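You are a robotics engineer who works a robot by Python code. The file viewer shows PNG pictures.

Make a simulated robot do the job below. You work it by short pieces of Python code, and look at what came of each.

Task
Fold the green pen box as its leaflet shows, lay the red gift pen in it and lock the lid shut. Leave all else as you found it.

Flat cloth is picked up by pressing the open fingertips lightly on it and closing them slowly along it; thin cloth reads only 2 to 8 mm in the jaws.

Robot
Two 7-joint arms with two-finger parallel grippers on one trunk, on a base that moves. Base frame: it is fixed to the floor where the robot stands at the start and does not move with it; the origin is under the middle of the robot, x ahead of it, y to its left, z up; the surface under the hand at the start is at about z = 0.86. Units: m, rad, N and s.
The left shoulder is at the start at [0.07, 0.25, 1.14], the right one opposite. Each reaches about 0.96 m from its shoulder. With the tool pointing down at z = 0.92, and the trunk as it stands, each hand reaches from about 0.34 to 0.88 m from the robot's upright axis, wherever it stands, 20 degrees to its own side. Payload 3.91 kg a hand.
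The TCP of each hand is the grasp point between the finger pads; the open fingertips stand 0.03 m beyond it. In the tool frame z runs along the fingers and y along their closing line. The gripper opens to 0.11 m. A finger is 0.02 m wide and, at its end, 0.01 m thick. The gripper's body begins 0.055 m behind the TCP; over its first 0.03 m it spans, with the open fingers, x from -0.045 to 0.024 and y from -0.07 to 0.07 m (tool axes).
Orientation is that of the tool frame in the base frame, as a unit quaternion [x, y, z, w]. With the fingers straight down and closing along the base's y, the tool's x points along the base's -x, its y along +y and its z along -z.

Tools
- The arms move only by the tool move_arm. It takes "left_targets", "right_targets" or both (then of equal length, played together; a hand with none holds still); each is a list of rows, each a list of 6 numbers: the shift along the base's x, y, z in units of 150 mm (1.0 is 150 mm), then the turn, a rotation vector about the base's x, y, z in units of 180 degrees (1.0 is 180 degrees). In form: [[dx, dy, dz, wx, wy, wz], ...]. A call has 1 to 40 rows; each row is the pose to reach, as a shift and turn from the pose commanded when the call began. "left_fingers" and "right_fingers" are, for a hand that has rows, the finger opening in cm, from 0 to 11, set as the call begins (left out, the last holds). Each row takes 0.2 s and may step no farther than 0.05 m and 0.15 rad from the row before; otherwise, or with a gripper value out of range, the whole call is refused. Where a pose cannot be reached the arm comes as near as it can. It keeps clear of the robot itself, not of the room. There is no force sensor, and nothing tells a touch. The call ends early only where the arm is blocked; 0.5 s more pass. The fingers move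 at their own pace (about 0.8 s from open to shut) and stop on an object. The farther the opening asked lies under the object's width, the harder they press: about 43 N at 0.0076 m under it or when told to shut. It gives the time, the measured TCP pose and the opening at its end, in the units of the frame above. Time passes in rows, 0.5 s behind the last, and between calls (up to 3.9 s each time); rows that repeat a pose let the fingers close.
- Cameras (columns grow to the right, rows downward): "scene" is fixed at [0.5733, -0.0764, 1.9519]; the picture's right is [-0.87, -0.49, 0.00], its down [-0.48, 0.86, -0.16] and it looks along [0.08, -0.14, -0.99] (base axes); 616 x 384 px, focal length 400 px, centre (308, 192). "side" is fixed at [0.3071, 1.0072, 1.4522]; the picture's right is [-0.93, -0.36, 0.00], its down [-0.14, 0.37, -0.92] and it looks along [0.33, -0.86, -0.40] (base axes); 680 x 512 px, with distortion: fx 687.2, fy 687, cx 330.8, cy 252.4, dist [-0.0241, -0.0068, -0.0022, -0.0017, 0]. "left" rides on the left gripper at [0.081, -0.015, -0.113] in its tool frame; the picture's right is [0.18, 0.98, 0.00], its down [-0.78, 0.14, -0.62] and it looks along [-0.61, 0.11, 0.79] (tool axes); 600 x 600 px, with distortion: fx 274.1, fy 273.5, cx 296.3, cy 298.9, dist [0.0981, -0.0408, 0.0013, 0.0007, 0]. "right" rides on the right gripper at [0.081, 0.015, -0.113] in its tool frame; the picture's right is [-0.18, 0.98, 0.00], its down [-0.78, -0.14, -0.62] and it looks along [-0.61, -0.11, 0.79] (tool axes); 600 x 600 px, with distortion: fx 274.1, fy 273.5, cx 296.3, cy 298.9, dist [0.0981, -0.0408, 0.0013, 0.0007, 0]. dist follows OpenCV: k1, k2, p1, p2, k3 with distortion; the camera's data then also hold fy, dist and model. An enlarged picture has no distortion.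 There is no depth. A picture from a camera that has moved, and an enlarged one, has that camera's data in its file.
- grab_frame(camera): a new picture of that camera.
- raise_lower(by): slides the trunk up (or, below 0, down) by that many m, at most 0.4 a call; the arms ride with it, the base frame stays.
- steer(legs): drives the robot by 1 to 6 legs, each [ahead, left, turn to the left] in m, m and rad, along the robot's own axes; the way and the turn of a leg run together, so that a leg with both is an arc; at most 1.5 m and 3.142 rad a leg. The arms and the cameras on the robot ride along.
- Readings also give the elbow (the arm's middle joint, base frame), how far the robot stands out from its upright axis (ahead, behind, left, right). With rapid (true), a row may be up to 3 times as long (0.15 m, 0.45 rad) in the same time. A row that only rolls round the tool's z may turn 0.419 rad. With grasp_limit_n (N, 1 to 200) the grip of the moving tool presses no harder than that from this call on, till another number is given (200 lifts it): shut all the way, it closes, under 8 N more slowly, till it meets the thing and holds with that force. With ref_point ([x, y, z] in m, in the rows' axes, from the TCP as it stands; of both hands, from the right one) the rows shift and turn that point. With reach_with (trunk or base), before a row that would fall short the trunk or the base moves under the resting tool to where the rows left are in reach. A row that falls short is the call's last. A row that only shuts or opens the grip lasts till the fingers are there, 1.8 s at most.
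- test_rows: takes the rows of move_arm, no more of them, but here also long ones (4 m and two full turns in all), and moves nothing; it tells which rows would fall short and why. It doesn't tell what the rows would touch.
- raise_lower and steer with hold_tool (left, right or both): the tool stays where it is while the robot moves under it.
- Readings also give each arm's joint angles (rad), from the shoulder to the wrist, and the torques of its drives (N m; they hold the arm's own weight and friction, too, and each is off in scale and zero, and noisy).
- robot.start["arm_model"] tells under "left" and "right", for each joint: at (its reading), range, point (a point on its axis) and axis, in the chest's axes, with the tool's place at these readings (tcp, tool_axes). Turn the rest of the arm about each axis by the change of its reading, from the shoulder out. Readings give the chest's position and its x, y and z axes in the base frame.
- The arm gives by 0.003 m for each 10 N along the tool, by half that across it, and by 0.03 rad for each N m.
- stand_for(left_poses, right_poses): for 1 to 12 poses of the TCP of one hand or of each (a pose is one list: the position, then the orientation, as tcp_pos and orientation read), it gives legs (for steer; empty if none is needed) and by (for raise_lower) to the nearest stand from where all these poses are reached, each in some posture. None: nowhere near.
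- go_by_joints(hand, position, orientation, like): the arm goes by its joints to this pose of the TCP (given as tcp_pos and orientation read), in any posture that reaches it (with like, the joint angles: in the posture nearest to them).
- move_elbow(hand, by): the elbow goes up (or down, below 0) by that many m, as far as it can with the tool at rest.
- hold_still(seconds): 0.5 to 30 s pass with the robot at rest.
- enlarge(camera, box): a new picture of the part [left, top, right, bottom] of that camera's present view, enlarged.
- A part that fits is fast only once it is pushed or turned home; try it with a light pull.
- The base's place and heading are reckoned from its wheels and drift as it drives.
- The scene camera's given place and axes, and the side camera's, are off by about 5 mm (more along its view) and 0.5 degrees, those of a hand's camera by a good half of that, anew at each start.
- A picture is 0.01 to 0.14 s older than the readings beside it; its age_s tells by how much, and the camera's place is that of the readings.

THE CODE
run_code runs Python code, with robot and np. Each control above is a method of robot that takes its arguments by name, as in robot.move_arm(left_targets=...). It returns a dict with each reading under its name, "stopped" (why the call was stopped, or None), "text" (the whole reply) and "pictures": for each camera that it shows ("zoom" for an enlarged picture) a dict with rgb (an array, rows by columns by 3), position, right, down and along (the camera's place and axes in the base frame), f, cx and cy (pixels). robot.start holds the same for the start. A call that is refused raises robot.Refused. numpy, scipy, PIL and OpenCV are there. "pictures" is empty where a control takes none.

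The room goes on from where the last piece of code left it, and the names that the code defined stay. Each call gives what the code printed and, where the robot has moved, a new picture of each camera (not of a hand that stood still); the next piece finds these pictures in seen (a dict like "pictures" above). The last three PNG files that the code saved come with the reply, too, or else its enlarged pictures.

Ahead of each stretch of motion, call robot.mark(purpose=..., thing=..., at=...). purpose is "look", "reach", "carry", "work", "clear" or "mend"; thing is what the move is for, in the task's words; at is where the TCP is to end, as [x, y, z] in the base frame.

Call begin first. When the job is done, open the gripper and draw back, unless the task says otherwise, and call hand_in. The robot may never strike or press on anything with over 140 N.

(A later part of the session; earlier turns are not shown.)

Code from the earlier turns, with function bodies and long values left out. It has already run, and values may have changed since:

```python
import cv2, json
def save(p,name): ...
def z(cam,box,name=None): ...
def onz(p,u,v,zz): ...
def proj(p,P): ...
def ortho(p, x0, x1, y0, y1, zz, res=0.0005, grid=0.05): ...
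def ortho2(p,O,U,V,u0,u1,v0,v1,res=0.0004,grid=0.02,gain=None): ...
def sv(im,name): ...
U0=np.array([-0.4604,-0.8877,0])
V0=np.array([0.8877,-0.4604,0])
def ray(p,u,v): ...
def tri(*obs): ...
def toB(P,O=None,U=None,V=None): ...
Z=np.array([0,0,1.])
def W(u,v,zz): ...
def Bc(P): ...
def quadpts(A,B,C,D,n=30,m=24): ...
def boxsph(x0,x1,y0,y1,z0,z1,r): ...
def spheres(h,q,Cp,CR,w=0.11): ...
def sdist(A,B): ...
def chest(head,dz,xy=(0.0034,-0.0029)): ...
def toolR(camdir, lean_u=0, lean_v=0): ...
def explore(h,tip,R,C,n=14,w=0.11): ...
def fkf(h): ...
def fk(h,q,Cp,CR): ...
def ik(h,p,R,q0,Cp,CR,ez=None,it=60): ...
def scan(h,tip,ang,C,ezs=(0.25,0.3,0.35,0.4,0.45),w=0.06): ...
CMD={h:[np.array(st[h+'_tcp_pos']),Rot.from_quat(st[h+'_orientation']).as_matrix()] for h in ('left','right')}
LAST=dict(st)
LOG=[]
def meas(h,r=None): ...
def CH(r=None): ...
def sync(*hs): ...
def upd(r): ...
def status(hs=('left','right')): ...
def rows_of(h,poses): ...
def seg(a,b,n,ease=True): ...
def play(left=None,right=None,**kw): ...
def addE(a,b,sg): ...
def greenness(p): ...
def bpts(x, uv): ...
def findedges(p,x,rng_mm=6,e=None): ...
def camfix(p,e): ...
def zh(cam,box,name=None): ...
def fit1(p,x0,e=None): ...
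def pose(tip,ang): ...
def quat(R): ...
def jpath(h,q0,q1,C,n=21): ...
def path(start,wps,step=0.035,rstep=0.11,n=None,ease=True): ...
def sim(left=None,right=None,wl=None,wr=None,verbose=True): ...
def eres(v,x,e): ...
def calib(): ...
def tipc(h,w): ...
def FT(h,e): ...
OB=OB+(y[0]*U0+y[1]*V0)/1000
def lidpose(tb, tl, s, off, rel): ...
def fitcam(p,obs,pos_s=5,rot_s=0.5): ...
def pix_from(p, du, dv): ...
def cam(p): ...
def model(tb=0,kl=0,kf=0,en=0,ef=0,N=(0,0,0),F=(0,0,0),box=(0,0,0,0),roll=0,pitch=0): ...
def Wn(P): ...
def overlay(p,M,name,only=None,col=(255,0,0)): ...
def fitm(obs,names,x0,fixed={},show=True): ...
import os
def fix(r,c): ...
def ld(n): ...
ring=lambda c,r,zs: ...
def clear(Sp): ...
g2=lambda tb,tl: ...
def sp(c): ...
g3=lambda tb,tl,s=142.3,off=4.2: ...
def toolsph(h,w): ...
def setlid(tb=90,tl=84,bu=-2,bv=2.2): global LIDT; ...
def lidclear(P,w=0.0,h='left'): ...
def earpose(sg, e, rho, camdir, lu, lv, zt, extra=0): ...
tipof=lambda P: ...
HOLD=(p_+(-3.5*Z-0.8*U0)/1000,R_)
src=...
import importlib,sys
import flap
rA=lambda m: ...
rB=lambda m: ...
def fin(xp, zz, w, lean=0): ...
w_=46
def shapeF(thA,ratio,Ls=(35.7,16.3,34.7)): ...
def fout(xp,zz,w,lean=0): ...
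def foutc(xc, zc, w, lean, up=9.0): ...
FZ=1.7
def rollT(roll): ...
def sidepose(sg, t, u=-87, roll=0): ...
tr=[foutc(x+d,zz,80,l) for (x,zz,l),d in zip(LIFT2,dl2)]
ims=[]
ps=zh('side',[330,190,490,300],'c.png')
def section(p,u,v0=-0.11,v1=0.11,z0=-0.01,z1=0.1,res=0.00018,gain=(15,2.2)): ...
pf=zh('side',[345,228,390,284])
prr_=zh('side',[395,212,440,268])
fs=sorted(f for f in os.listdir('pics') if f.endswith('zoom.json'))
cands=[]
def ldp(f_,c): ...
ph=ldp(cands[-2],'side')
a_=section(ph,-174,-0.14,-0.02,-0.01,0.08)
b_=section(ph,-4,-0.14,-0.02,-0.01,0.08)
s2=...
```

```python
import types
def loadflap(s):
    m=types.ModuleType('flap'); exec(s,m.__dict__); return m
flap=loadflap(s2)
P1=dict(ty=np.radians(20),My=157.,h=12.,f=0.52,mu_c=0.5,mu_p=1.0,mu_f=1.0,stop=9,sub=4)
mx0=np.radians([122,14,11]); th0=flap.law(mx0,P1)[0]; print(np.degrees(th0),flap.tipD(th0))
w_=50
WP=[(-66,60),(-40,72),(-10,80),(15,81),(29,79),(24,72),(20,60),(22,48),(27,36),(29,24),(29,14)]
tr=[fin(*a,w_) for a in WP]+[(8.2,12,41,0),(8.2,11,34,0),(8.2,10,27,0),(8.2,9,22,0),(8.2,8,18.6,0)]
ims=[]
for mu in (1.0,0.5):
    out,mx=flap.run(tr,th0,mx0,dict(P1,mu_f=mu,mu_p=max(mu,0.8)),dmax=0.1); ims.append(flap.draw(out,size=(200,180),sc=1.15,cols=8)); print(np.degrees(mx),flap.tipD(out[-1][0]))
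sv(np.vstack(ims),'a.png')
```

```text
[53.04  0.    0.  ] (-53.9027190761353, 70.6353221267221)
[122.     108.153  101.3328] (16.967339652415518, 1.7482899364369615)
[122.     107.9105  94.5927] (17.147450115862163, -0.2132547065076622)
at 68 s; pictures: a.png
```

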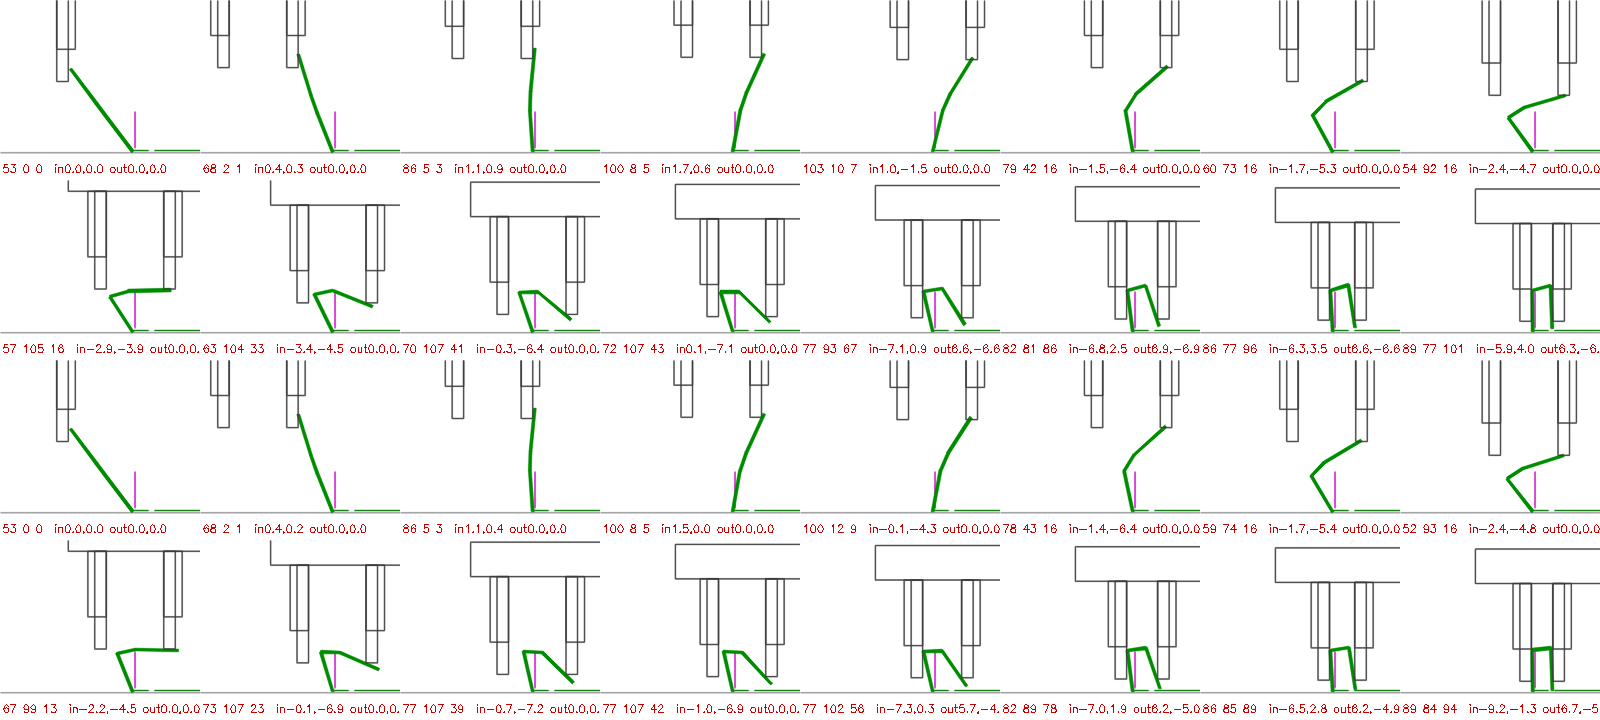

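```python
BOX=dict(u=-2.3,v=4.0)
REL=[sidepose(-1,fout(x,zz,80,0)) for x,zz in ((12,54),(-10,57),(-32,56),(-50,55),(-62,62),(-64,80))]
PL=path(CMD['left'],REL,step=0.02)
w=sim(PL,None)
robot.mark(purpose="clear",thing="near side wall of the green pen box",at=PL[-1][0].tolist())
play(left=PL); status(['left'])
pl=zh('left',[60,0,560,345],'a.png'); ps=zh('side',[330,190,490,300],'c.png'); pr=zh('right',[130,40,480,350])
sv(section(ps,-175,-0.13,0.03,-0.01,0.09),'b.png')
```

```text
7 rows {('l', 'fence'): (83, 5), ('l', 'green'): (67, 0), ('l', 'small'): (108, 5), ('l', 'wall'): (80, 0), ('l', 'table'): (138, 0), 'arms': (38, 0)} {'left': (array([ 1.44,  0.38, -1.73,  1.57,  1.45, -1.37, -0.42]), array([-411., -236.,  379.])), 'right': (array([ 1.49,  0.55, -1.57,  1.52,  1.72, -1.16, -0.57]), array([ 408., -204.,  403.]))}
left tip [-89.7 -72.8  82.7] err [-0.5 -2.5  1. ] rot [-0.22  0.14 -0.07] w 0.08 elbow [-414. -240.  379.] 
   q [1.445, 0.387, -1.724, 1.593, 1.445, -1.368, -0.414] tq [25.1, -0.61, 9.67, 1.49, 0.17, 0.04, 0.18] {'fence': 85, 'green': 129, 'small': 107, 'wall': 169, 'table': 169}
arms apart 44 clock 69.7
at 70 s; pictures: scene, left, side, a.png, c.png, b.png
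```

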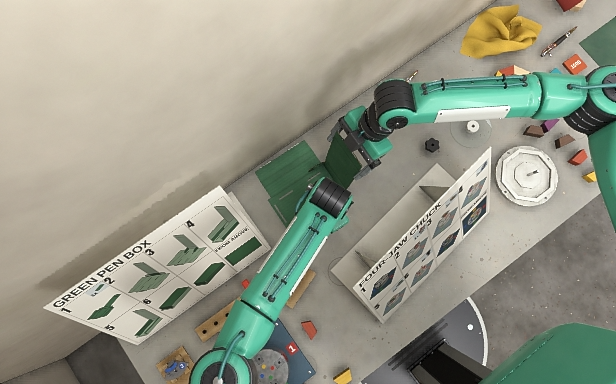

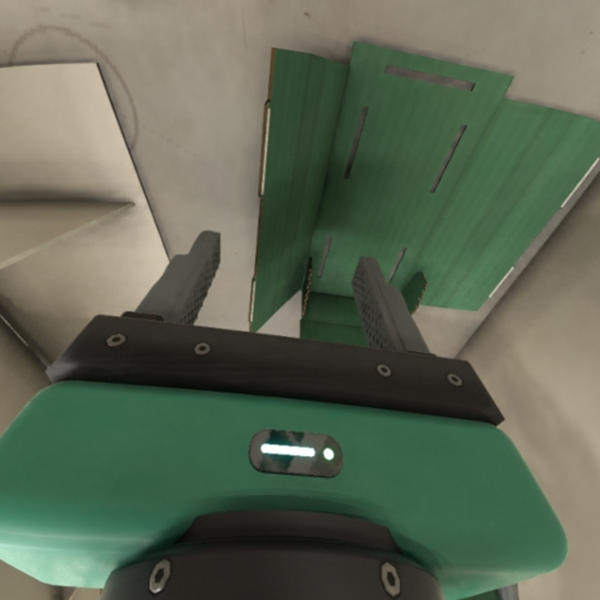

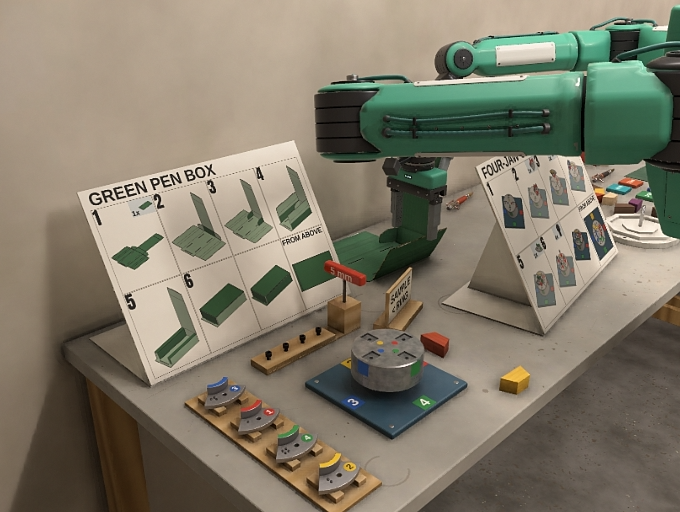

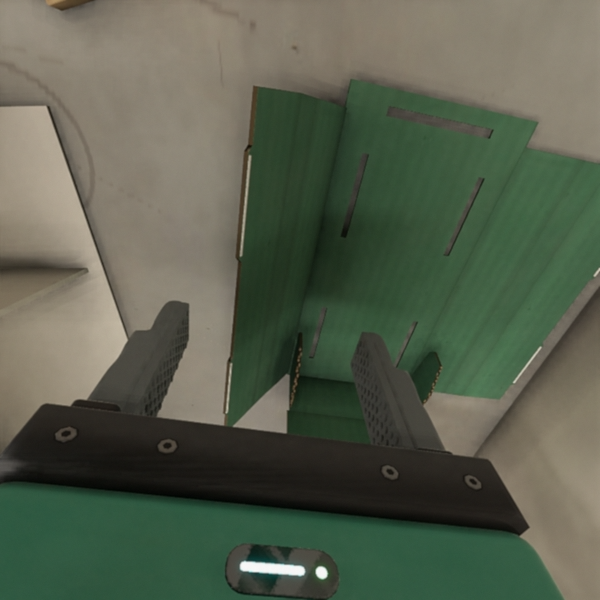

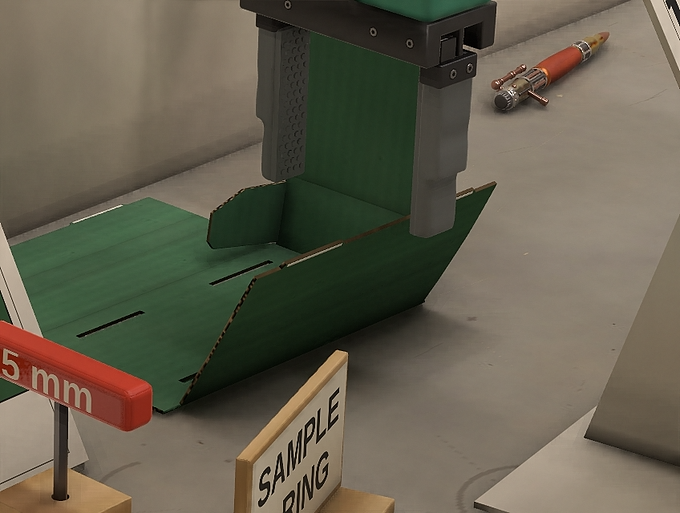

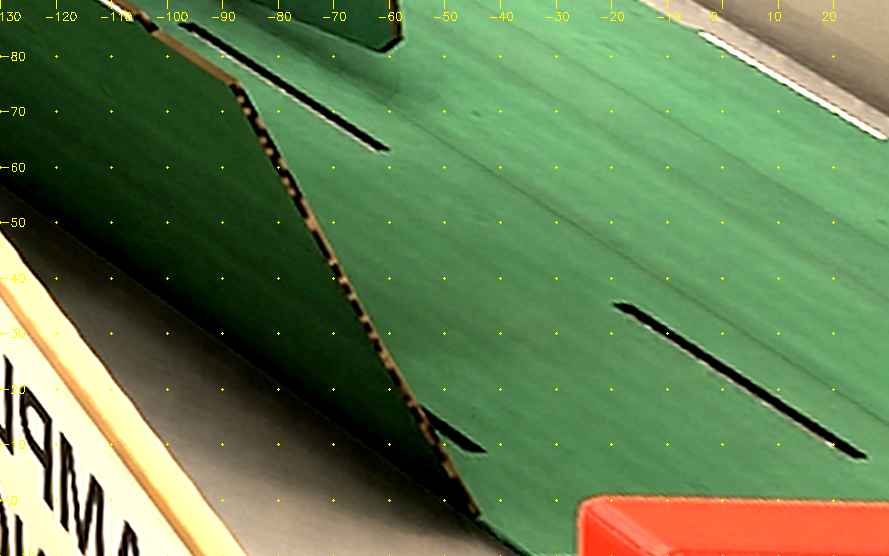

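```python
obs=[(pl,'floor',2,(351,79)),(pl,'floor',1,(537,121)),(pl,'slot01',1,(445,254)),(pl,'slot0-1',1,(346,237)),(pl,'inN',1,(257,87)),(pl,'inF',10,(502,398)),(ps,'inN',1,(254,277)),(ps,'inN',10,(495,183)),(ps,'inF',10,(149,198)),(ps,'earF',3,(212,213)),(ps,'earF',5,(287,181)),(pl,'earF',3,(438,352)),(pl,'lid',3,(287,411))]
M,s_=fitm(obs,['bu','bv','byaw','bz','N0','tb','ef'],[-10,4,0,0,60,75,85],fixed=dict(kl=10,en=85))
overlay(pl,M,'a.png',only=['ear','back','floor','slot']); status(['right'])
for u0 in (0,25):
    BX=[u0,-57]; BOX=dict(u=u0,v=-57)
    Hn=lidpose(92,95,142.3-6,4.2,108)
    for ez in (0,0.08):
        q=np.array(LAST['right_joint angles']); C=CH()
        if ez: q,_=ik('right',*CMD['right'],q,*C,ez=LAST['right_elbow'][2]+ez)
        for P in (Hn,rollT(-6)(Hn)):
            q,e=ik('right',*P,q,*C); print(u0,ez,tipof(P),round(e,4),q.round(2),Bc(fk('right',q,*C)[2][3]).round(),clear(spheres('right',q,*C,0.1)))
```

```text
{'bu': np.float64(-5.4), 'bv': np.float64(2.1), 'byaw': np.float64(1.0), 'bz': np.float64(0.2), 'N0': np.float64(62.5), 'tb': np.float64(86.1), 'ef': np.float64(87.6)} res [[0.3, -0.3], [1.2, -1.2], [-0.7, -0.4], [0.3, -0.2], [0.7, -0.1], [-0.5, -0.9], [2.7, -0.6], [0.9, -1.8], [0.9, -0.3], [1.5, 4.5], [-0.8, 0.0], [1.2, 5.8], [1.4, -3.0]]
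right tip [  8.7   3.1 182.1] err [0.1 0.9 4. ] rot [ 0.49 -0.16  0.06] w 0.099 elbow [ 410. -206.  403.] 
   q [1.491, 0.545, -1.571, 1.515, 1.733, -1.161, -0.585] tq [28.22, 0.62, 11.49, -2.46, 0.27, -0.09, 0.45] {'fence': 73, 'green': 261, 'small': 246, 'wall': 93, 'table': 253}
arms apart 44 clock 69.7
0 0 [-17.4 -57.  174.9] 0.0 [ 1.57  0.46 -1.67  1.64  1.63 -1.25 -0.33] [ 375. -191.  427.] {'fence': 83, 'green': 235, 'small': 200, 'wall': 147, 'table': 254}
0 0 [-17.4 -75.6 179.2] 0.0 [ 1.6   0.49 -1.7   1.78  1.51 -1.21 -0.21] [ 387. -195.  437.] {'fence': 61, 'green': 239, 'small': 196, 'wall': 170, 'table': 253}
0 0.08 [-17.4 -57.  174.9] 0.0 [ 1.85  0.38 -2.06  1.64  1.92 -0.97 -0.4 ] [ 348. -194.  526.] {'fence': 88, 'green': 235, 'small': 200, 'wall': 147, 'table': 254}
0 0.08 [-17.4 -75.6 179.2] 0.0 [ 1.92  0.39 -2.12  1.78  1.78 -0.87 -0.24] [ 351. -202.  549.] {'fence': 61, 'green': 239, 'small': 196, 'wall': 170, 'table': 253}
25 0 [  7.6 -57.  174.9] 0.0 [ 1.57  0.52 -1.67  1.68  1.64 -1.26 -0.36] [ 397. -199.  427.] {'fence': 82, 'green': 260, 'small': 222, 'wall': 148, 'table': 254}
25 0 [  7.6 -75.6 179.2] 0.0 [ 1.59  0.55 -1.7   1.81  1.51 -1.21 -0.24] [ 409. -205.  436.] {'fence': 57, 'green': 263, 'small': 218, 'wall': 171, 'table': 253}
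25 0.08 [  7.6 -57.  174.9] 0.0 [ 1.86  0.44 -2.07  1.68  1.91 -0.97 -0.42] [ 370. -201.  526.] {'fence': 83, 'green': 260, 'small': 222, 'wall': 148, 'table': 254}
25 0.08 [  7.6 -75.6 179.2] 0.0 [ 1.92  0.45 -2.12  1.81  1.76 -0.88 -0.27] [ 374. -209.  548.] {'fence': 57, 'green': 263, 'small': 218, 'wall': 171, 'table': 253}
at 70 s; pictures: a.png
```

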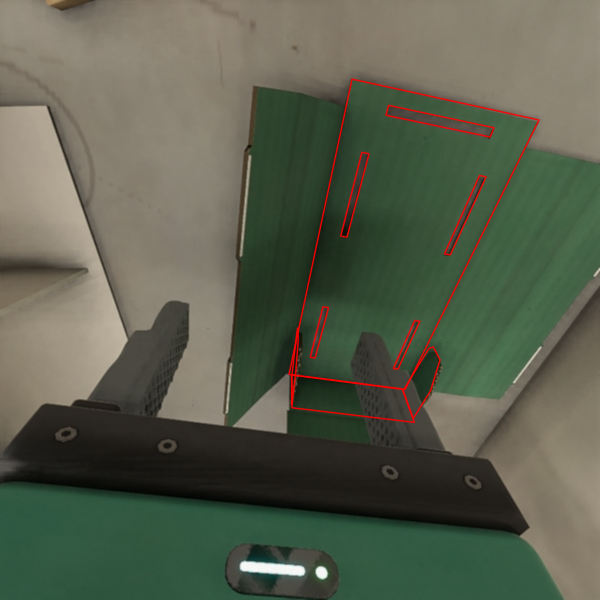

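```python
save(pr,'a.png')
pz=zh('side',[365,215,420,260],'b.png'); pz2=zh('left',[270,250,440,345],'c.png')
```

```text
at 70 s; pictures: a.png, b.png, c.png
```

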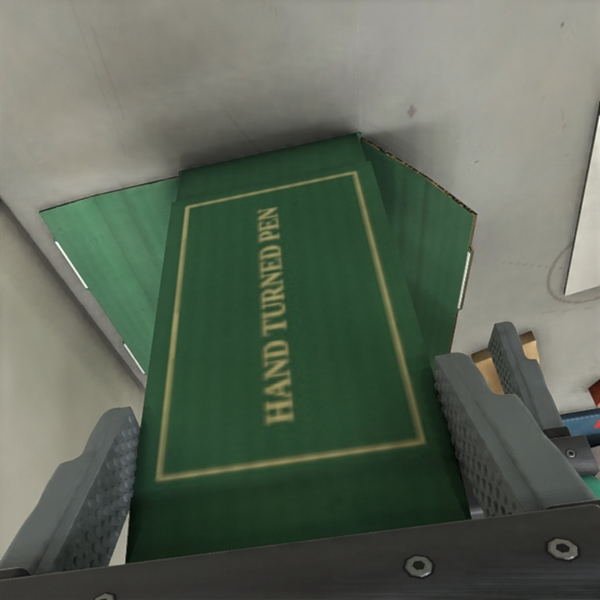

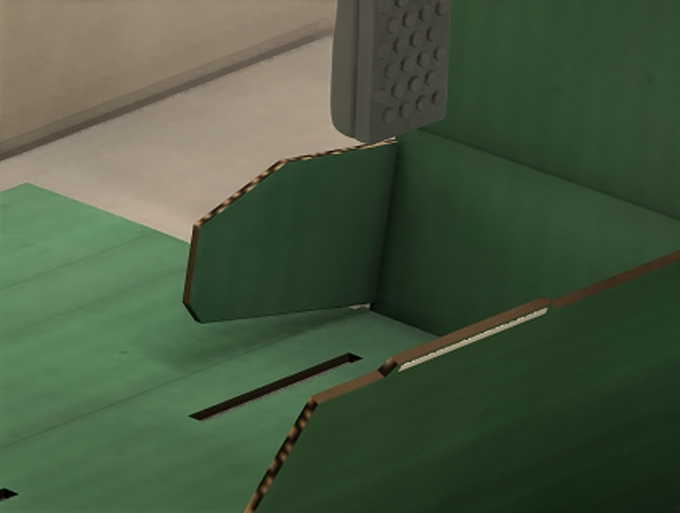

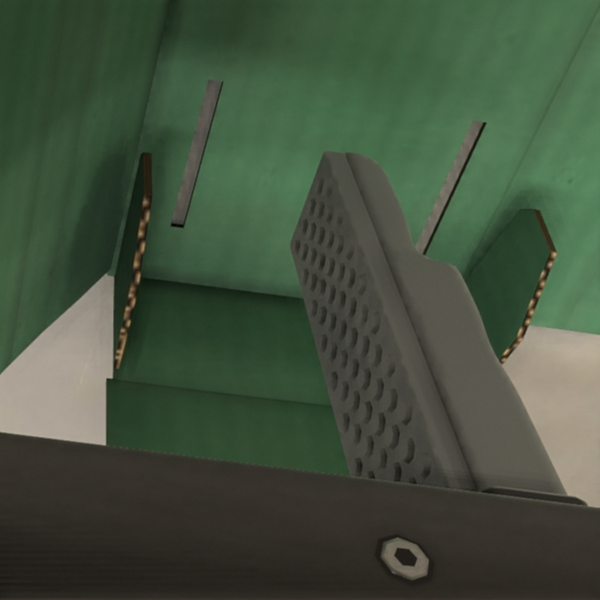

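```python
obs=[(pl,'floor',2,(351,79)),(pl,'floor',1,(537,121)),(pl,'slot01',1,(445,254)),(pl,'slot0-1',1,(346,237)),(pl,'inN',1,(257,87)),(pz,'earF',3,(196,226)),(pz,'earF',4,(283,160)),(pz,'earF',5,(397,141)),(pz,'earF',2,(187,303)),(pz,'earF',0,(368,303)),(pz2,'lid',3,(107,379)),(pz2,'earN',5,(121,367)),(pz2,'earN',3,(150,197)),(pz2,'earF',3,(552,253)),(pz2,'earF',2,(535,209)),(pr,'inF',10,(39,211)),(pr,'inN',10,(474,213))]
M,s_=fitm(obs,['bu','bv','byaw','bz','N0','tb','ef','en'],[-10,4,0,0,60,75,85,85],fixed=dict(kl=4))
print(M['lid'][[0,3]])
```

```text
{'bu': np.float64(-5.5), 'bv': np.float64(2.3), 'byaw': np.float64(1.2), 'bz': np.float64(0.3), 'N0': np.float64(62.6), 'tb': np.float64(81.5), 'ef': np.float64(85.4), 'en': np.float64(88.6)} res [[-0.3, -0.3], [1.0, -1.8], [-0.8, -0.7], [0.2, -0.2], [0.4, 0.1], [1.8, -0.2], [1.9, -0.0], [1.2, -0.8], [1.6, -0.1], [2.4, -1.6], [1.1, -0.5], [-0.5, -0.1], [0.1, -1.1], [1.8, -1.4], [1.6, -0.8], [-1.2, 0.0], [-1.0, -2.4]]
[[ -1.0256  52.4024  37.3603]
 [  1.0065 -47.577   37.3603]]
at 70 s; pictures: none, as the robot has not moved
```

```python
def hold(u0,v0,press,tb=92,tl=94):
    global BX; BX=[u0-1.5,v0]; P=lidpose(tb,tl,142.3,4.2,108); return (P[0]+Z*(1.0-press)/1000,P[1])
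print(tipof(hold(-1,2.2,0,90,84)),tipof(HOLD))
L0=pose((-105,2,-1.8),(-180,0,0)); L1=pose((-105+20.5,2-60,-1.8),(-180,0,0))
PL=path(CMD['left'],[pose((-97,-25,88),(-180,0,0)),pose((-104,2,50),(-180,0,0)),pose((-105,2,8),(-180,0,0))],step=0.028)+[L0,L0]
n0=len(PL); PL+=path(L0,[L1],n=7)+[L1,L1]
H0=hold(-5.5,2.3,0.5,83,85); H1=hold(15,-57.7,0.3); HOLD=hold(15,-57.7,6.0)
PR=[tuple(CMD['right'])]*n0+path(H0,[H1],n=7)+[HOLD,HOLD]
print([tipof(P).tolist() for P in PL[:n0]])
w=sim(PL,PR,wl=0.02)
```

```text
[  8.2   2.2 182.5] [  8.9   2.2 178. ]
[[-92.3, -50.7, 86.5], [-96.1, -28.9, 88.0], [-101.0, -8.9, 76.4], [-104.0, 2.0, 49.2], [-104.3, 2.3, 26.6], [-105.0, 2.0, 8.0], [-105.0, 2.0, -1.8], [-105.0, 2.0, -1.8]]
17 rows {('l', 'fence'): (78, 14), ('l', 'green'): (46, 6), ('l', 'small'): (87, 14), ('l', 'wall'): (92, 3), ('l', 'table'): (83, 6), ('r', 'fence'): (71, 0), ('r', 'green'): (251, 13), ('r', 'small'): (215, 15), ('r', 'wall'): (90, 0), ('r', 'table'): (248, 0), 'arms': (27, 15)} {'left': (array([ 1.33,  0.31, -1.78,  1.42,  1.38, -1.26, -0.48]), array([-388., -237.,  333.])), 'right': (array([ 1.56,  0.51, -1.66,  1.67,  1.64, -1.25, -0.35]), array([ 393., -198.,  425.]))}
at 70 s; pictures: none, as the robot has not moved
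```

```python
robot.mark(purpose="reach",thing="floor of the green pen box",at=L0[0].tolist())
play(left=PL[:n0-1],left_fingers=0)
robot.mark(purpose="carry",thing="green pen box, away from the wall",at=L1[0].tolist())
play(PL[n0:],PR[n0:]); status()
pl=zh('left',[60,0,560,345],'a.png'); ps=zh('side',[350,190,510,300],'c.png'); pr=zh('right',[130,40,480,350],'b.png')
```

```text
left tip [-85.3 -56.4   1.7] err [-0.8  1.5  3.5] rot [-0.14 -0.22  0.09] w 0.0001 elbow [-392. -239.  338.] 
   q [1.344, 0.325, -1.784, 1.447, 1.375, -1.262, -0.463] tq [19.4, -0.41, 4.35, 2.67, 0.86, -0.05, 0.01] {'fence': 78, 'green': 93, 'small': 87, 'wall': 155, 'table': 88}
right tip [ -2.7 -55.2 181.1] err [-0.7  2.4  5. ] rot [-0.08 -0.45  0.26] w 0.099 elbow [ 391. -199.  431.] 
   q [1.581, 0.504, -1.667, 1.682, 1.641, -1.243, -0.344] tq [24.67, -0.25, 8.79, -2.07, 0.81, -0.37, 0.52] {'fence': 82, 'green': 249, 'small': 215, 'wall': 151, 'table': 262}
arms apart 29 clock 73.7
at 74 s; pictures: scene, right, left, side, a.png, c.png, b.png
```

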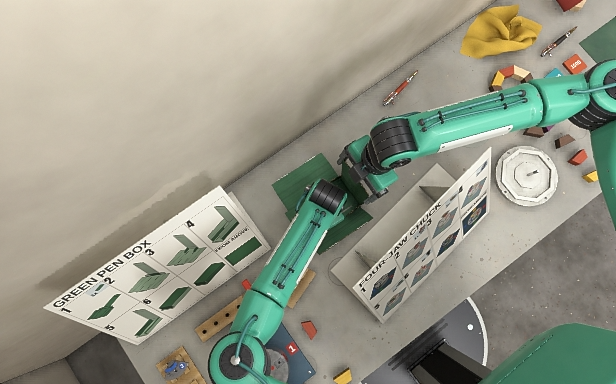

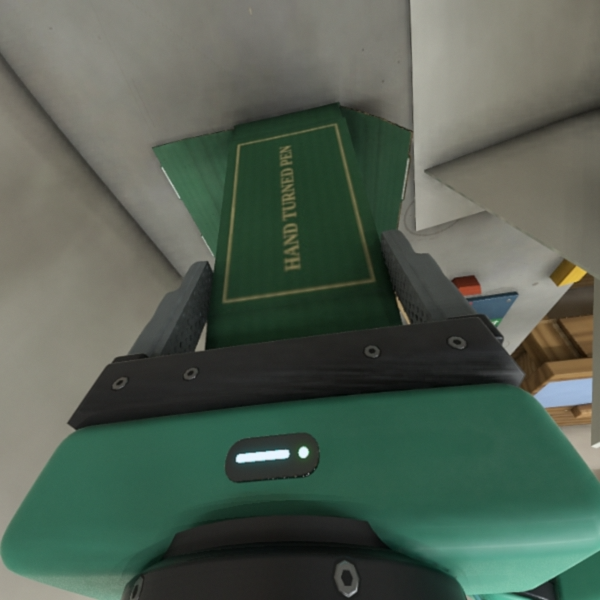

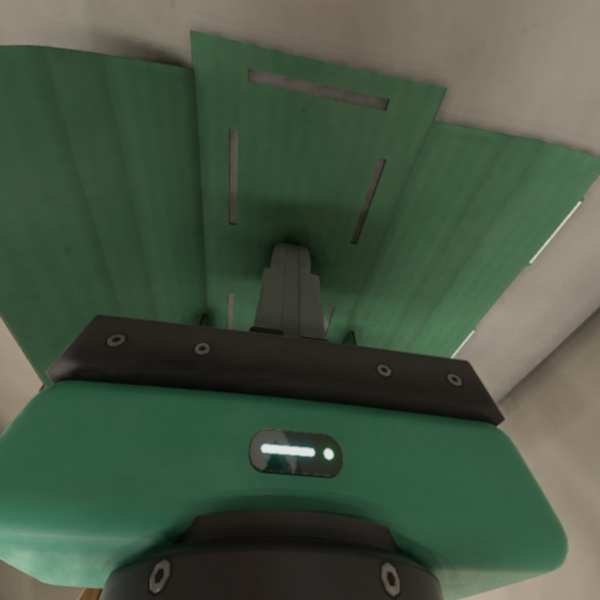

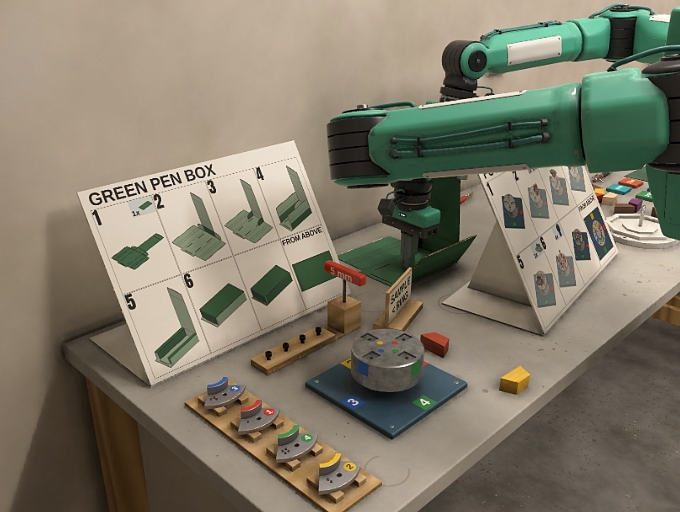

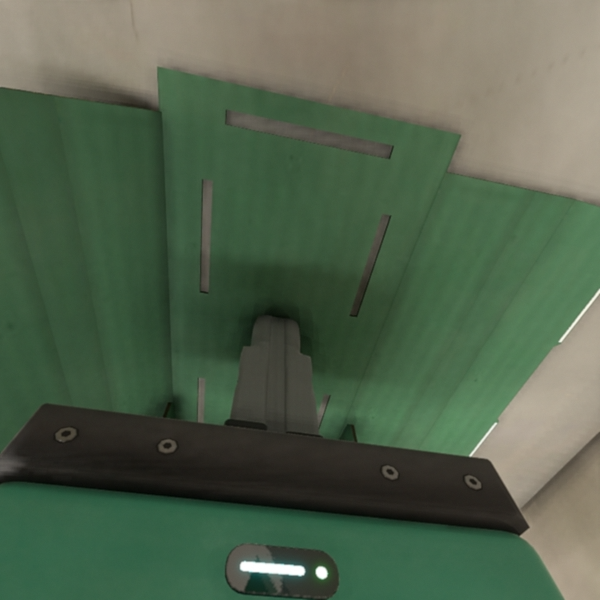

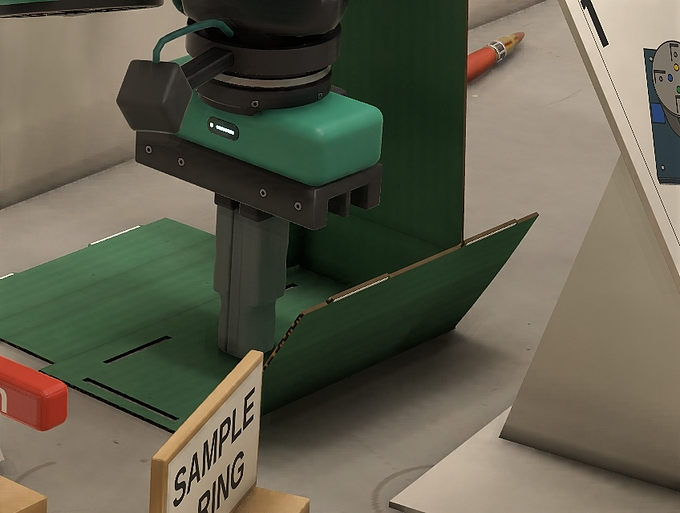

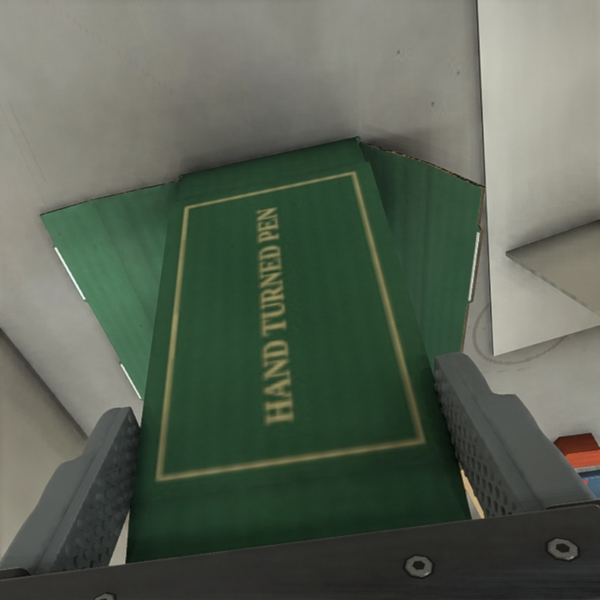

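```python
obs=[(pl,'floor',2,(158,67)),(pl,'floor',1,(461,135)),(pl,'slot01',1,(350,316)),(pl,'slot0-1',1,(209,293)),(pl,'slot0-1',0,(213,180)),(ps,'inN',1,(303,313)),(ps,'inN',10,(537,212)),(ps,'inF',10,(165,218)),(ps,'lid',3,(462,246)),(pr,'inF',10,(40,214)),(pr,'inN',10,(482,187)),(pr,'lid',3,(367,162)),(pr,'lid',0,(173,201))]
M,s_=fitm(obs,['bu','bv','byaw','bz','N0','tb'],[15,-57,0,0,55,90],fixed=dict(kl=2,en=88,ef=85))
overlay(pr,M,'b.png',only=['back','lid','out']);
```

```text
{'bu': np.float64(13.9), 'bv': np.float64(-54.3), 'byaw': np.float64(0.5), 'bz': np.float64(0.5), 'N0': np.float64(59.6), 'tb': np.float64(91.1)} res [[0.3, -1.9], [0.3, -2.2], [0.1, -1.4], [-0.0, -0.8], [0.0, -1.0], [0.9, -2.1], [0.9, -1.8], [1.9, -0.6], [0.0, 3.0], [-2.6, -1.5], [0.5, -2.5], [0.3, -1.0], [-2.1, 1.1]]
at 74 s; pictures: b.png
```

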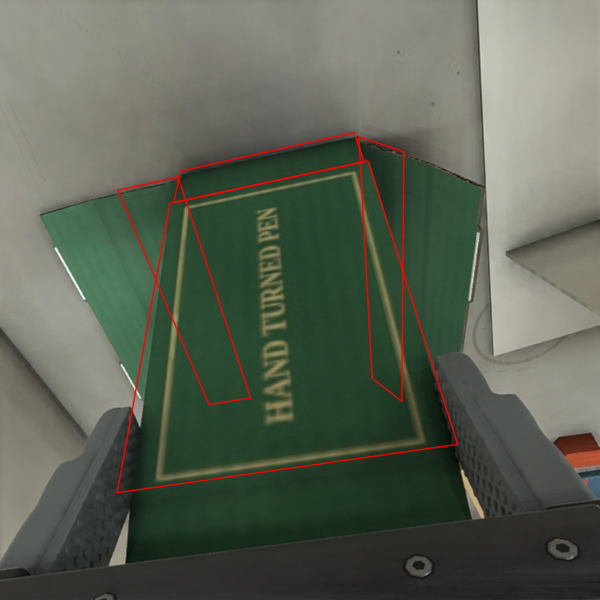

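```python
BOX=dict(u=14.5,v=-54.6)
HOLD=hold(15,-55.8,6.5)
pre=sidepose(1,foutc(-94,3,80,-10),roll=-6.2)
A1=path(CMD['left'],[pose((-83,-55,14),(-180,0,0)),pose((-76,-20,45),(-180,0,1))],step=0.022)
A2=path(A1[-1],[sidepose(1,foutc(-94,24,80,-10),roll=-6.2),pre],step=0.024)
PRr=[HOLD]*2+path(HOLD,[rollT(-6)(HOLD)],n=5)
w=sim(A1+A2,PRr,wl=0.08); print([tipof(P).tolist() for P in A1+A2])
if min(v[0] for v in w.values())>12:
    robot.mark(purpose="reach",thing="far side wall of the green pen box",at=pre[0].tolist())
    play(left=A1+[A2[0]],right=PRr[:len(A1)+1])
    play(left=A2[1:]+[A2[-1]],right=PRr[len(A1)+1:] or [PRr[-1]],left_fingers=8); status()
    pl=zh('left',[60,0,560,345],'a.png'); pr=zh('right',[130,40,480,350],'b.png'); ps=zh('side',[330,190,490,300],'c.png')
```

```text
9 rows {('l', 'fence'): (79, 0), ('l', 'green'): (75, 6), ('l', 'small'): (97, 0), ('l', 'wall'): (36, 8), ('l', 'table'): (97, 0), ('r', 'fence'): (59, 6), ('r', 'green'): (251, 0), ('r', 'small'): (210, 6), ('r', 'wall'): (147, 0), ('r', 'table'): (252, 6), 'arms': (4, 2)} {'left': (array([ 1.35,  0.08, -1.71,  0.86,  1.54, -1.36, -0.85]), array([-297., -216.,  337.])), 'right': (array([ 1.59,  0.54, -1.7 ,  1.8 ,  1.52, -1.19, -0.24]), array([ 404., -203.,  435.]))}
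[[-83.3, -55.7, 11.8], [-81.0, -48.2, 26.2], [-78.3, -34.1, 38.3], [-76.0, -20.0, 45.0], [-74.8, 1.6, 44.8], [-73.5, 24.9, 43.9], [-72.6, 41.0, 42.0], [-72.5, 46.3, 36.4], [-72.5, 47.5, 19.4]]
at 74 s; pictures: none, as the robot has not moved
```

```python
LU=-9; UW=-87
def sidepose(sg,t,u=None,roll=0,lu=None):
    u=UW if u is None else u; lu=LU if lu is None else lu
    P=pose((BOX['u']+u,BOX['v']+sg*(49.8-t[0]),FZ+t[1]+10*abs(np.sin(np.radians(lu)))),(-180,lu,-sg*np.degrees(t[3])))
    return rollT(roll)(P)
HOLD=hold(15,-55.8,6.5,92,92)
pre=sidepose(1,foutc(-94.5,3,80,-11),roll=-6.2)
A1=path(CMD['left'],[pose((-84,-55,14),(-180,-2,0)),pose((-78,-20,42),(-180,-8,1))],step=0.022)
A2=path(A1[-1],[sidepose(1,foutc(-94.5,24,80,-11),roll=-6.2),pre],step=0.024)
PRr=[HOLD]*2+path(HOLD,[rollT(-6)(HOLD)],n=5)
w=sim(A1+A2,PRr,wl=0.08)
LIFTF=[(-87,-2,-11),(-86.8,3,-11),(-86,10.5,-11),(-83,23,-10.5),(-78,34.5,-10),(-71.5,45,-9),(-63.5,54.5,-8),(-54.8,63,-6),(-42,68,-4),(-22,70,-2),(0,67,0),(18,61,0),(31,56,0)]
DL=[2.0,2.2,2.5]+[3]*10; rolls=[-6.2]*6+[-5.4,-4.4,-3.2,-2,-0.8,0,0]
KF=[sidepose(1,foutc(x+d,zz,80,l),roll=r_) for (x,zz,l),d,r_ in zip(LIFTF,DL,rolls)]
RF=[rollT(r_*6/6.2)(HOLD) for r_ in rolls]
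w2=sim(A1+A2+KF,(PRr+[PRr[-1]]*9)[:len(A1+A2)]+RF,wl=0.08)
if min(v[0] for v in w.values())>12:
    robot.mark(purpose="reach",thing="far side wall of the green pen box",at=pre[0].tolist())
    play(left=A1,right=PRr[:len(A1)])
    play(left=A2,right=PRr[len(A1):] or [PRr[-1]],left_fingers=8); status()
    pl=zh('left',[60,0,560,345],'a.png'); pr=zh('right',[130,40,480,350],'b.png'); ps=zh('side',[330,190,490,300],'c.png')
```

```text
9 rows {('l', 'fence'): (82, 0), ('l', 'green'): (53, 5), ('l', 'small'): (94, 0), ('l', 'wall'): (31, 8), ('l', 'table'): (96, 0), ('r', 'fence'): (57, 6), ('r', 'green'): (256, 0), ('r', 'small'): (215, 6), ('r', 'wall'): (147, 0), ('r', 'table'): (252, 4), 'arms': (32, 0)} {'left': (array([ 1.32,  0.15, -1.64,  0.89,  1.62, -1.3 , -0.91]), array([-323., -222.,  328.])), 'right': (array([ 1.58,  0.57, -1.68,  1.81,  1.52, -1.17, -0.26]), array([ 415., -208.,  431.]))}
22 rows {('l', 'fence'): (78, 21), ('l', 'green'): (52, 12), ('l', 'small'): (94, 0), ('l', 'wall'): (31, 8), ('l', 'table'): (92, 9), ('r', 'fence'): (57, 6), ('r', 'green'): (256, 0), ('r', 'small'): (215, 6), ('r', 'wall'): (147, 0), ('r', 'table'): (252, 4), 'arms': (32, 0)} {'left': (array([ 1.37,  0.42, -1.71,  1.59,  1.45, -1.21, -0.46]), array([-426., -249.,  350.])), 'right': (array([ 1.56,  0.53, -1.66,  1.68,  1.65, -1.21, -0.38]), array([ 402., -202.,  424.]))}
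left tip [-70.4  47.   19.8] err [ 2.1 -0.1 -1.8] rot [ 0.02  0.19 -0.06] w 0.0797 elbow [-323. -226.  329.] 
   q [1.316, 0.161, -1.628, 0.922, 1.606, -1.304, -0.897] tq [28.94, -0.55, 7.29, 2.13, 0.16, 0.13, 0.15] {'fence': 105, 'green': 55, 'small': 139, 'wall': 33, 'table': 100}
right tip [  1.6 -74.4 184.9] err [-1.2  0.4  4.7] rot [0.59 0.31 0.28] w 0.099 elbow [ 419. -206.  434.] 
   q [1.585, 0.567, -1.669, 1.82, 1.534, -1.18, -0.258] tq [23.71, 0.26, 9.58, -2.66, 0.22, -0.14, 0.42] {'fence': 58, 'green': 258, 'small': 217, 'wall': 171, 'table': 259}
arms apart 76 clock 76.9
at 77 s; pictures: scene, right, left, side, a.png, b.png, c.png
```

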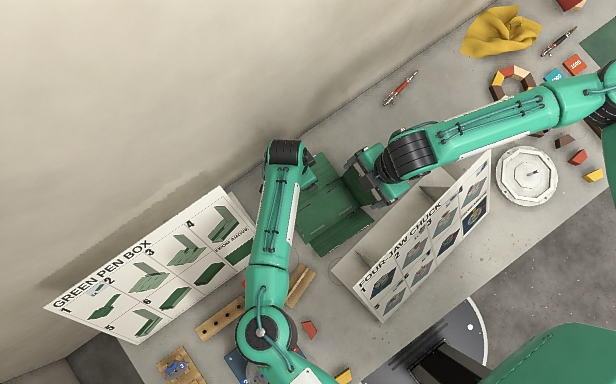

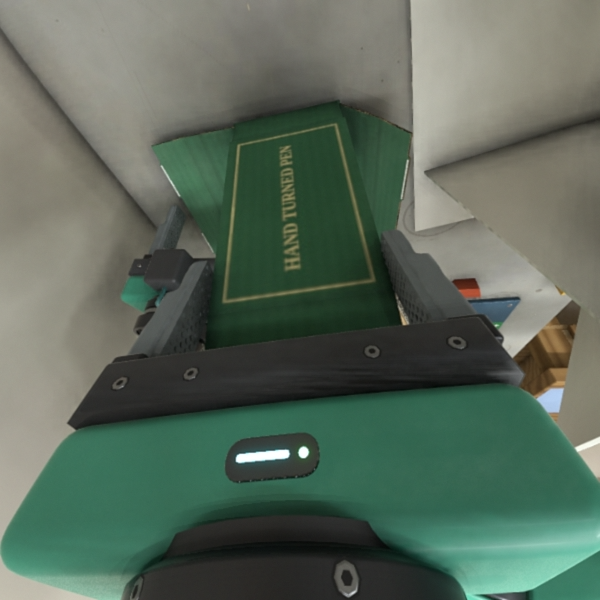

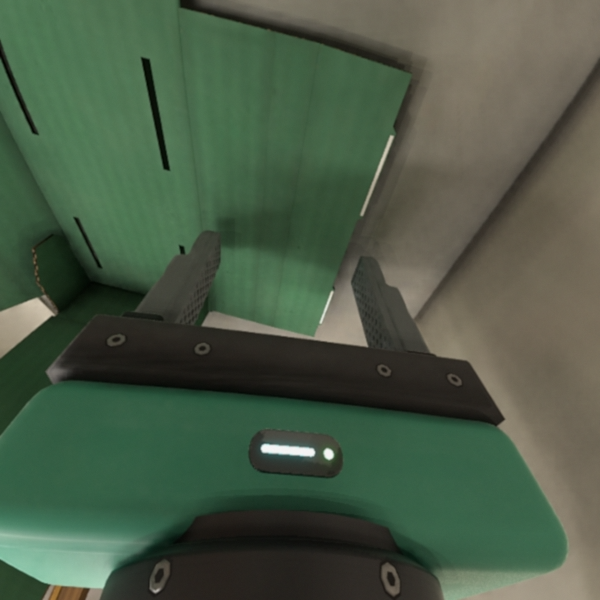

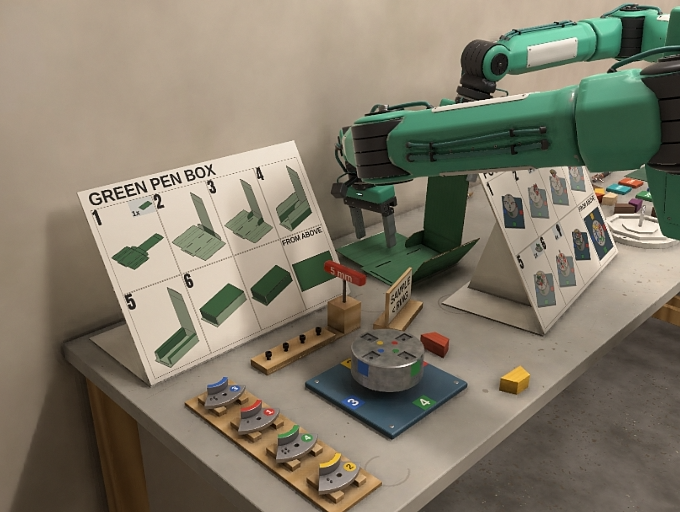

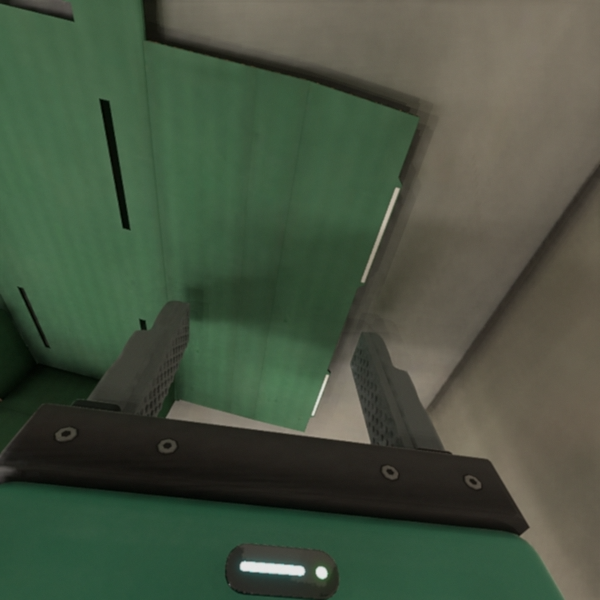

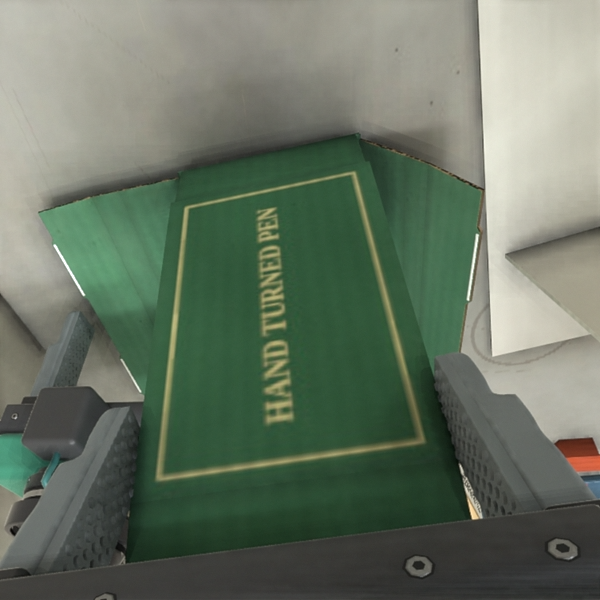

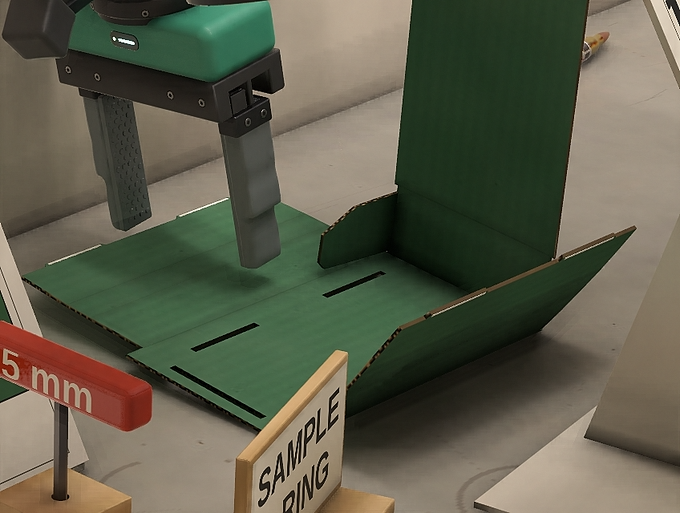

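```python
obs=[(pl,'inF',1,(418,117)),(pl,'outF',0,(146,41)),(pl,'inF',10,(305,431)),(pl,'slot01',1,(123,228)),(pl,'slot01',0,(100,99)),(ps,'inF',1,(22,277)),(ps,'floor',1,(128,355)),(ps,'inN',1,(400,327)),(ps,'inN',10,(635,226)),(ps,'lid',3,(554,257)),(ps,'lid',0,(395,183)),(pr,'inF',10,(38,212)),(pr,'inN',10,(482,189))]
M,s_=fitm(obs,['bu','bv','byaw','bz','roll','pitch','N0','F0','tb'],[15,-55,0,4,5,0,60,0,90],fixed=dict(kl=0,en=88,ef=85))
print('edge mid',(M['inF'][5]+M['inF'][6])/2,M['inF'][1],M['inF'][10])
p_,R_=meas('left'); print('pad tip',[Bc(p_+R_@np.array([0,s*0.04,0.03])) for s in (-1,1)])
print(tri((cam(pl),418,117),(cam(ps),22,277)),Bc(tri((cam(pl),418,117),(cam(ps),22,277))[0]),Bc(tri((cam(pl),305,431),(cam(pr),38,212))[0]))
overlay(pl,M,'a.png');
```

```text
{'bu': np.float64(14.2), 'bv': np.float64(-57.0), 'byaw': np.float64(0.3), 'bz': np.float64(4.9), 'roll': np.float64(6.0), 'pitch': np.float64(0.5), 'N0': np.float64(61.1), 'F0': np.float64(-1.1), 'tb': np.float64(94.7)} res [[2.3, -1.0], [-0.1, -0.8], [0.4, 0.6], [0.6, -0.6], [0.9, -1.4], [2.7, 0.2], [2.3, -0.6], [0.5, 0.1], [0.6, -1.5], [-0.0, 1.3], [0.7, -0.2], [-1.4, -1.3], [0.6, 0.2]]
edge mid [-74.6106  78.9498  16.6156] [-157.906    78.5408   15.8427] [ 8.6848 79.3587 17.3885]
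pad tip [array([-70.4629,   7.1853,  23.2549]), array([-70.3686,  86.8831,  16.318 ])]
(array([ 0.7557, -0.2142,  0.876 ]), array([0.0022, 0.0022])) [-158.5816   78.6527   16.    ] [ 7.6175 78.7874 17.6   ]
at 77 s; pictures: a.png
```

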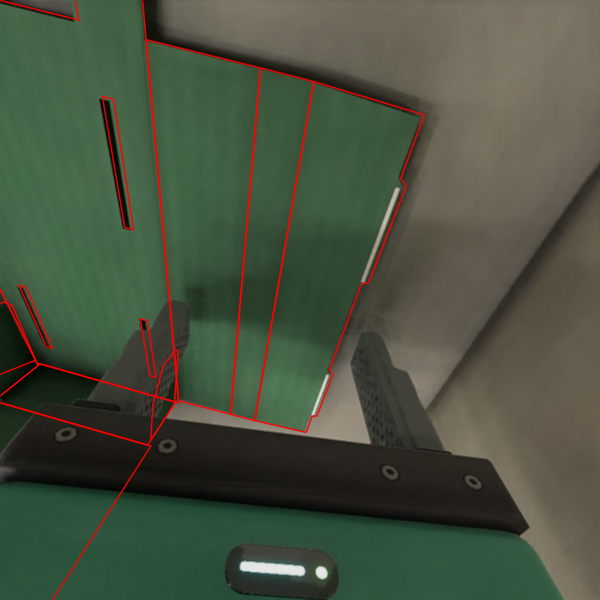

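```python
BOX=dict(u=14.2,v=-57.3)
rl=[-5.1]*6
KF=[sidepose(1,foutc(x+d,zz,80,l,10.),roll=r_) for (x,zz,l),d,r_ in zip(LIFTF,DL,rl)]
PL=[sidepose(1,foutc(-92,-2,80,-11,10.),roll=-5.1),sidepose(1,foutc(-88,-2,80,-11,10.),roll=-5.1),KF[0],KF[0]]+KF[1:6]
for P in PL[:3]: print([Bc(P[0]+P[1]@np.array([0,s*0.04,0.03])) for s in (-1,1)])
w=sim(PL,None)
robot.mark(purpose="work",thing="far side wall of the green pen box",at=KF[5][0].tolist())
play(left=PL); status()
pl=zh('left',[60,0,560,345],'a.png'); ps=zh('side',[320,190,480,300],'c.png')
```

```text
[array([-72.7985,   2.9962,  16.6108]), array([-72.7985,  82.5708,   8.3875])]
[array([-72.7985,  -0.9879,  16.2552]), array([-72.7985,  78.5867,   8.032 ])]
[array([-72.7985,  -3.9759,  15.9885]), array([-72.7985,  75.5987,   7.7653])]
9 rows {('l', 'fence'): (101, 0), ('l', 'green'): (52, 6), ('l', 'small'): (131, 2), ('l', 'wall'): (31, 0), ('l', 'table'): (88, 0), 'arms': (50, 8)} {'left': (array([ 1.36,  0.26, -1.63,  1.15,  1.59, -1.31, -0.76]), array([-365., -226.,  344.])), 'right': (array([ 1.58,  0.57, -1.67,  1.82,  1.53, -1.18, -0.26]), array([ 415., -207.,  432.]))}
left tip [-71.2  14.1  56.5] err [ 1.4 -1.4  0.6] rot [-0.3  -0.    0.04] w 0.0798 elbow [-370. -230.  349.] 
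   q [1.361, 0.269, -1.635, 1.173, 1.587, -1.302, -0.745] tq [27.68, -0.76, 8.05, 2.1, 0.49, -0.16, 0.13] {'fence': 119, 'green': 55, 'small': 153, 'wall': 71, 'table': 136}
right tip [  2.4 -74.  184.8] err [-0.4  1.1  4.6] rot [0.69 0.77 0.44] w 0.099 elbow [ 416. -208.  427.] 
   q [1.58, 0.565, -1.669, 1.817, 1.543, -1.182, -0.269] tq [24.69, 0.41, 10.51, -4.17, -0.76, 0.35, 0.49] {'fence': 56, 'green': 257, 'small': 216, 'wall': 173, 'table': 258}
arms apart 49 clock 79.1
at 79 s; pictures: scene, left, side, a.png, c.png
```

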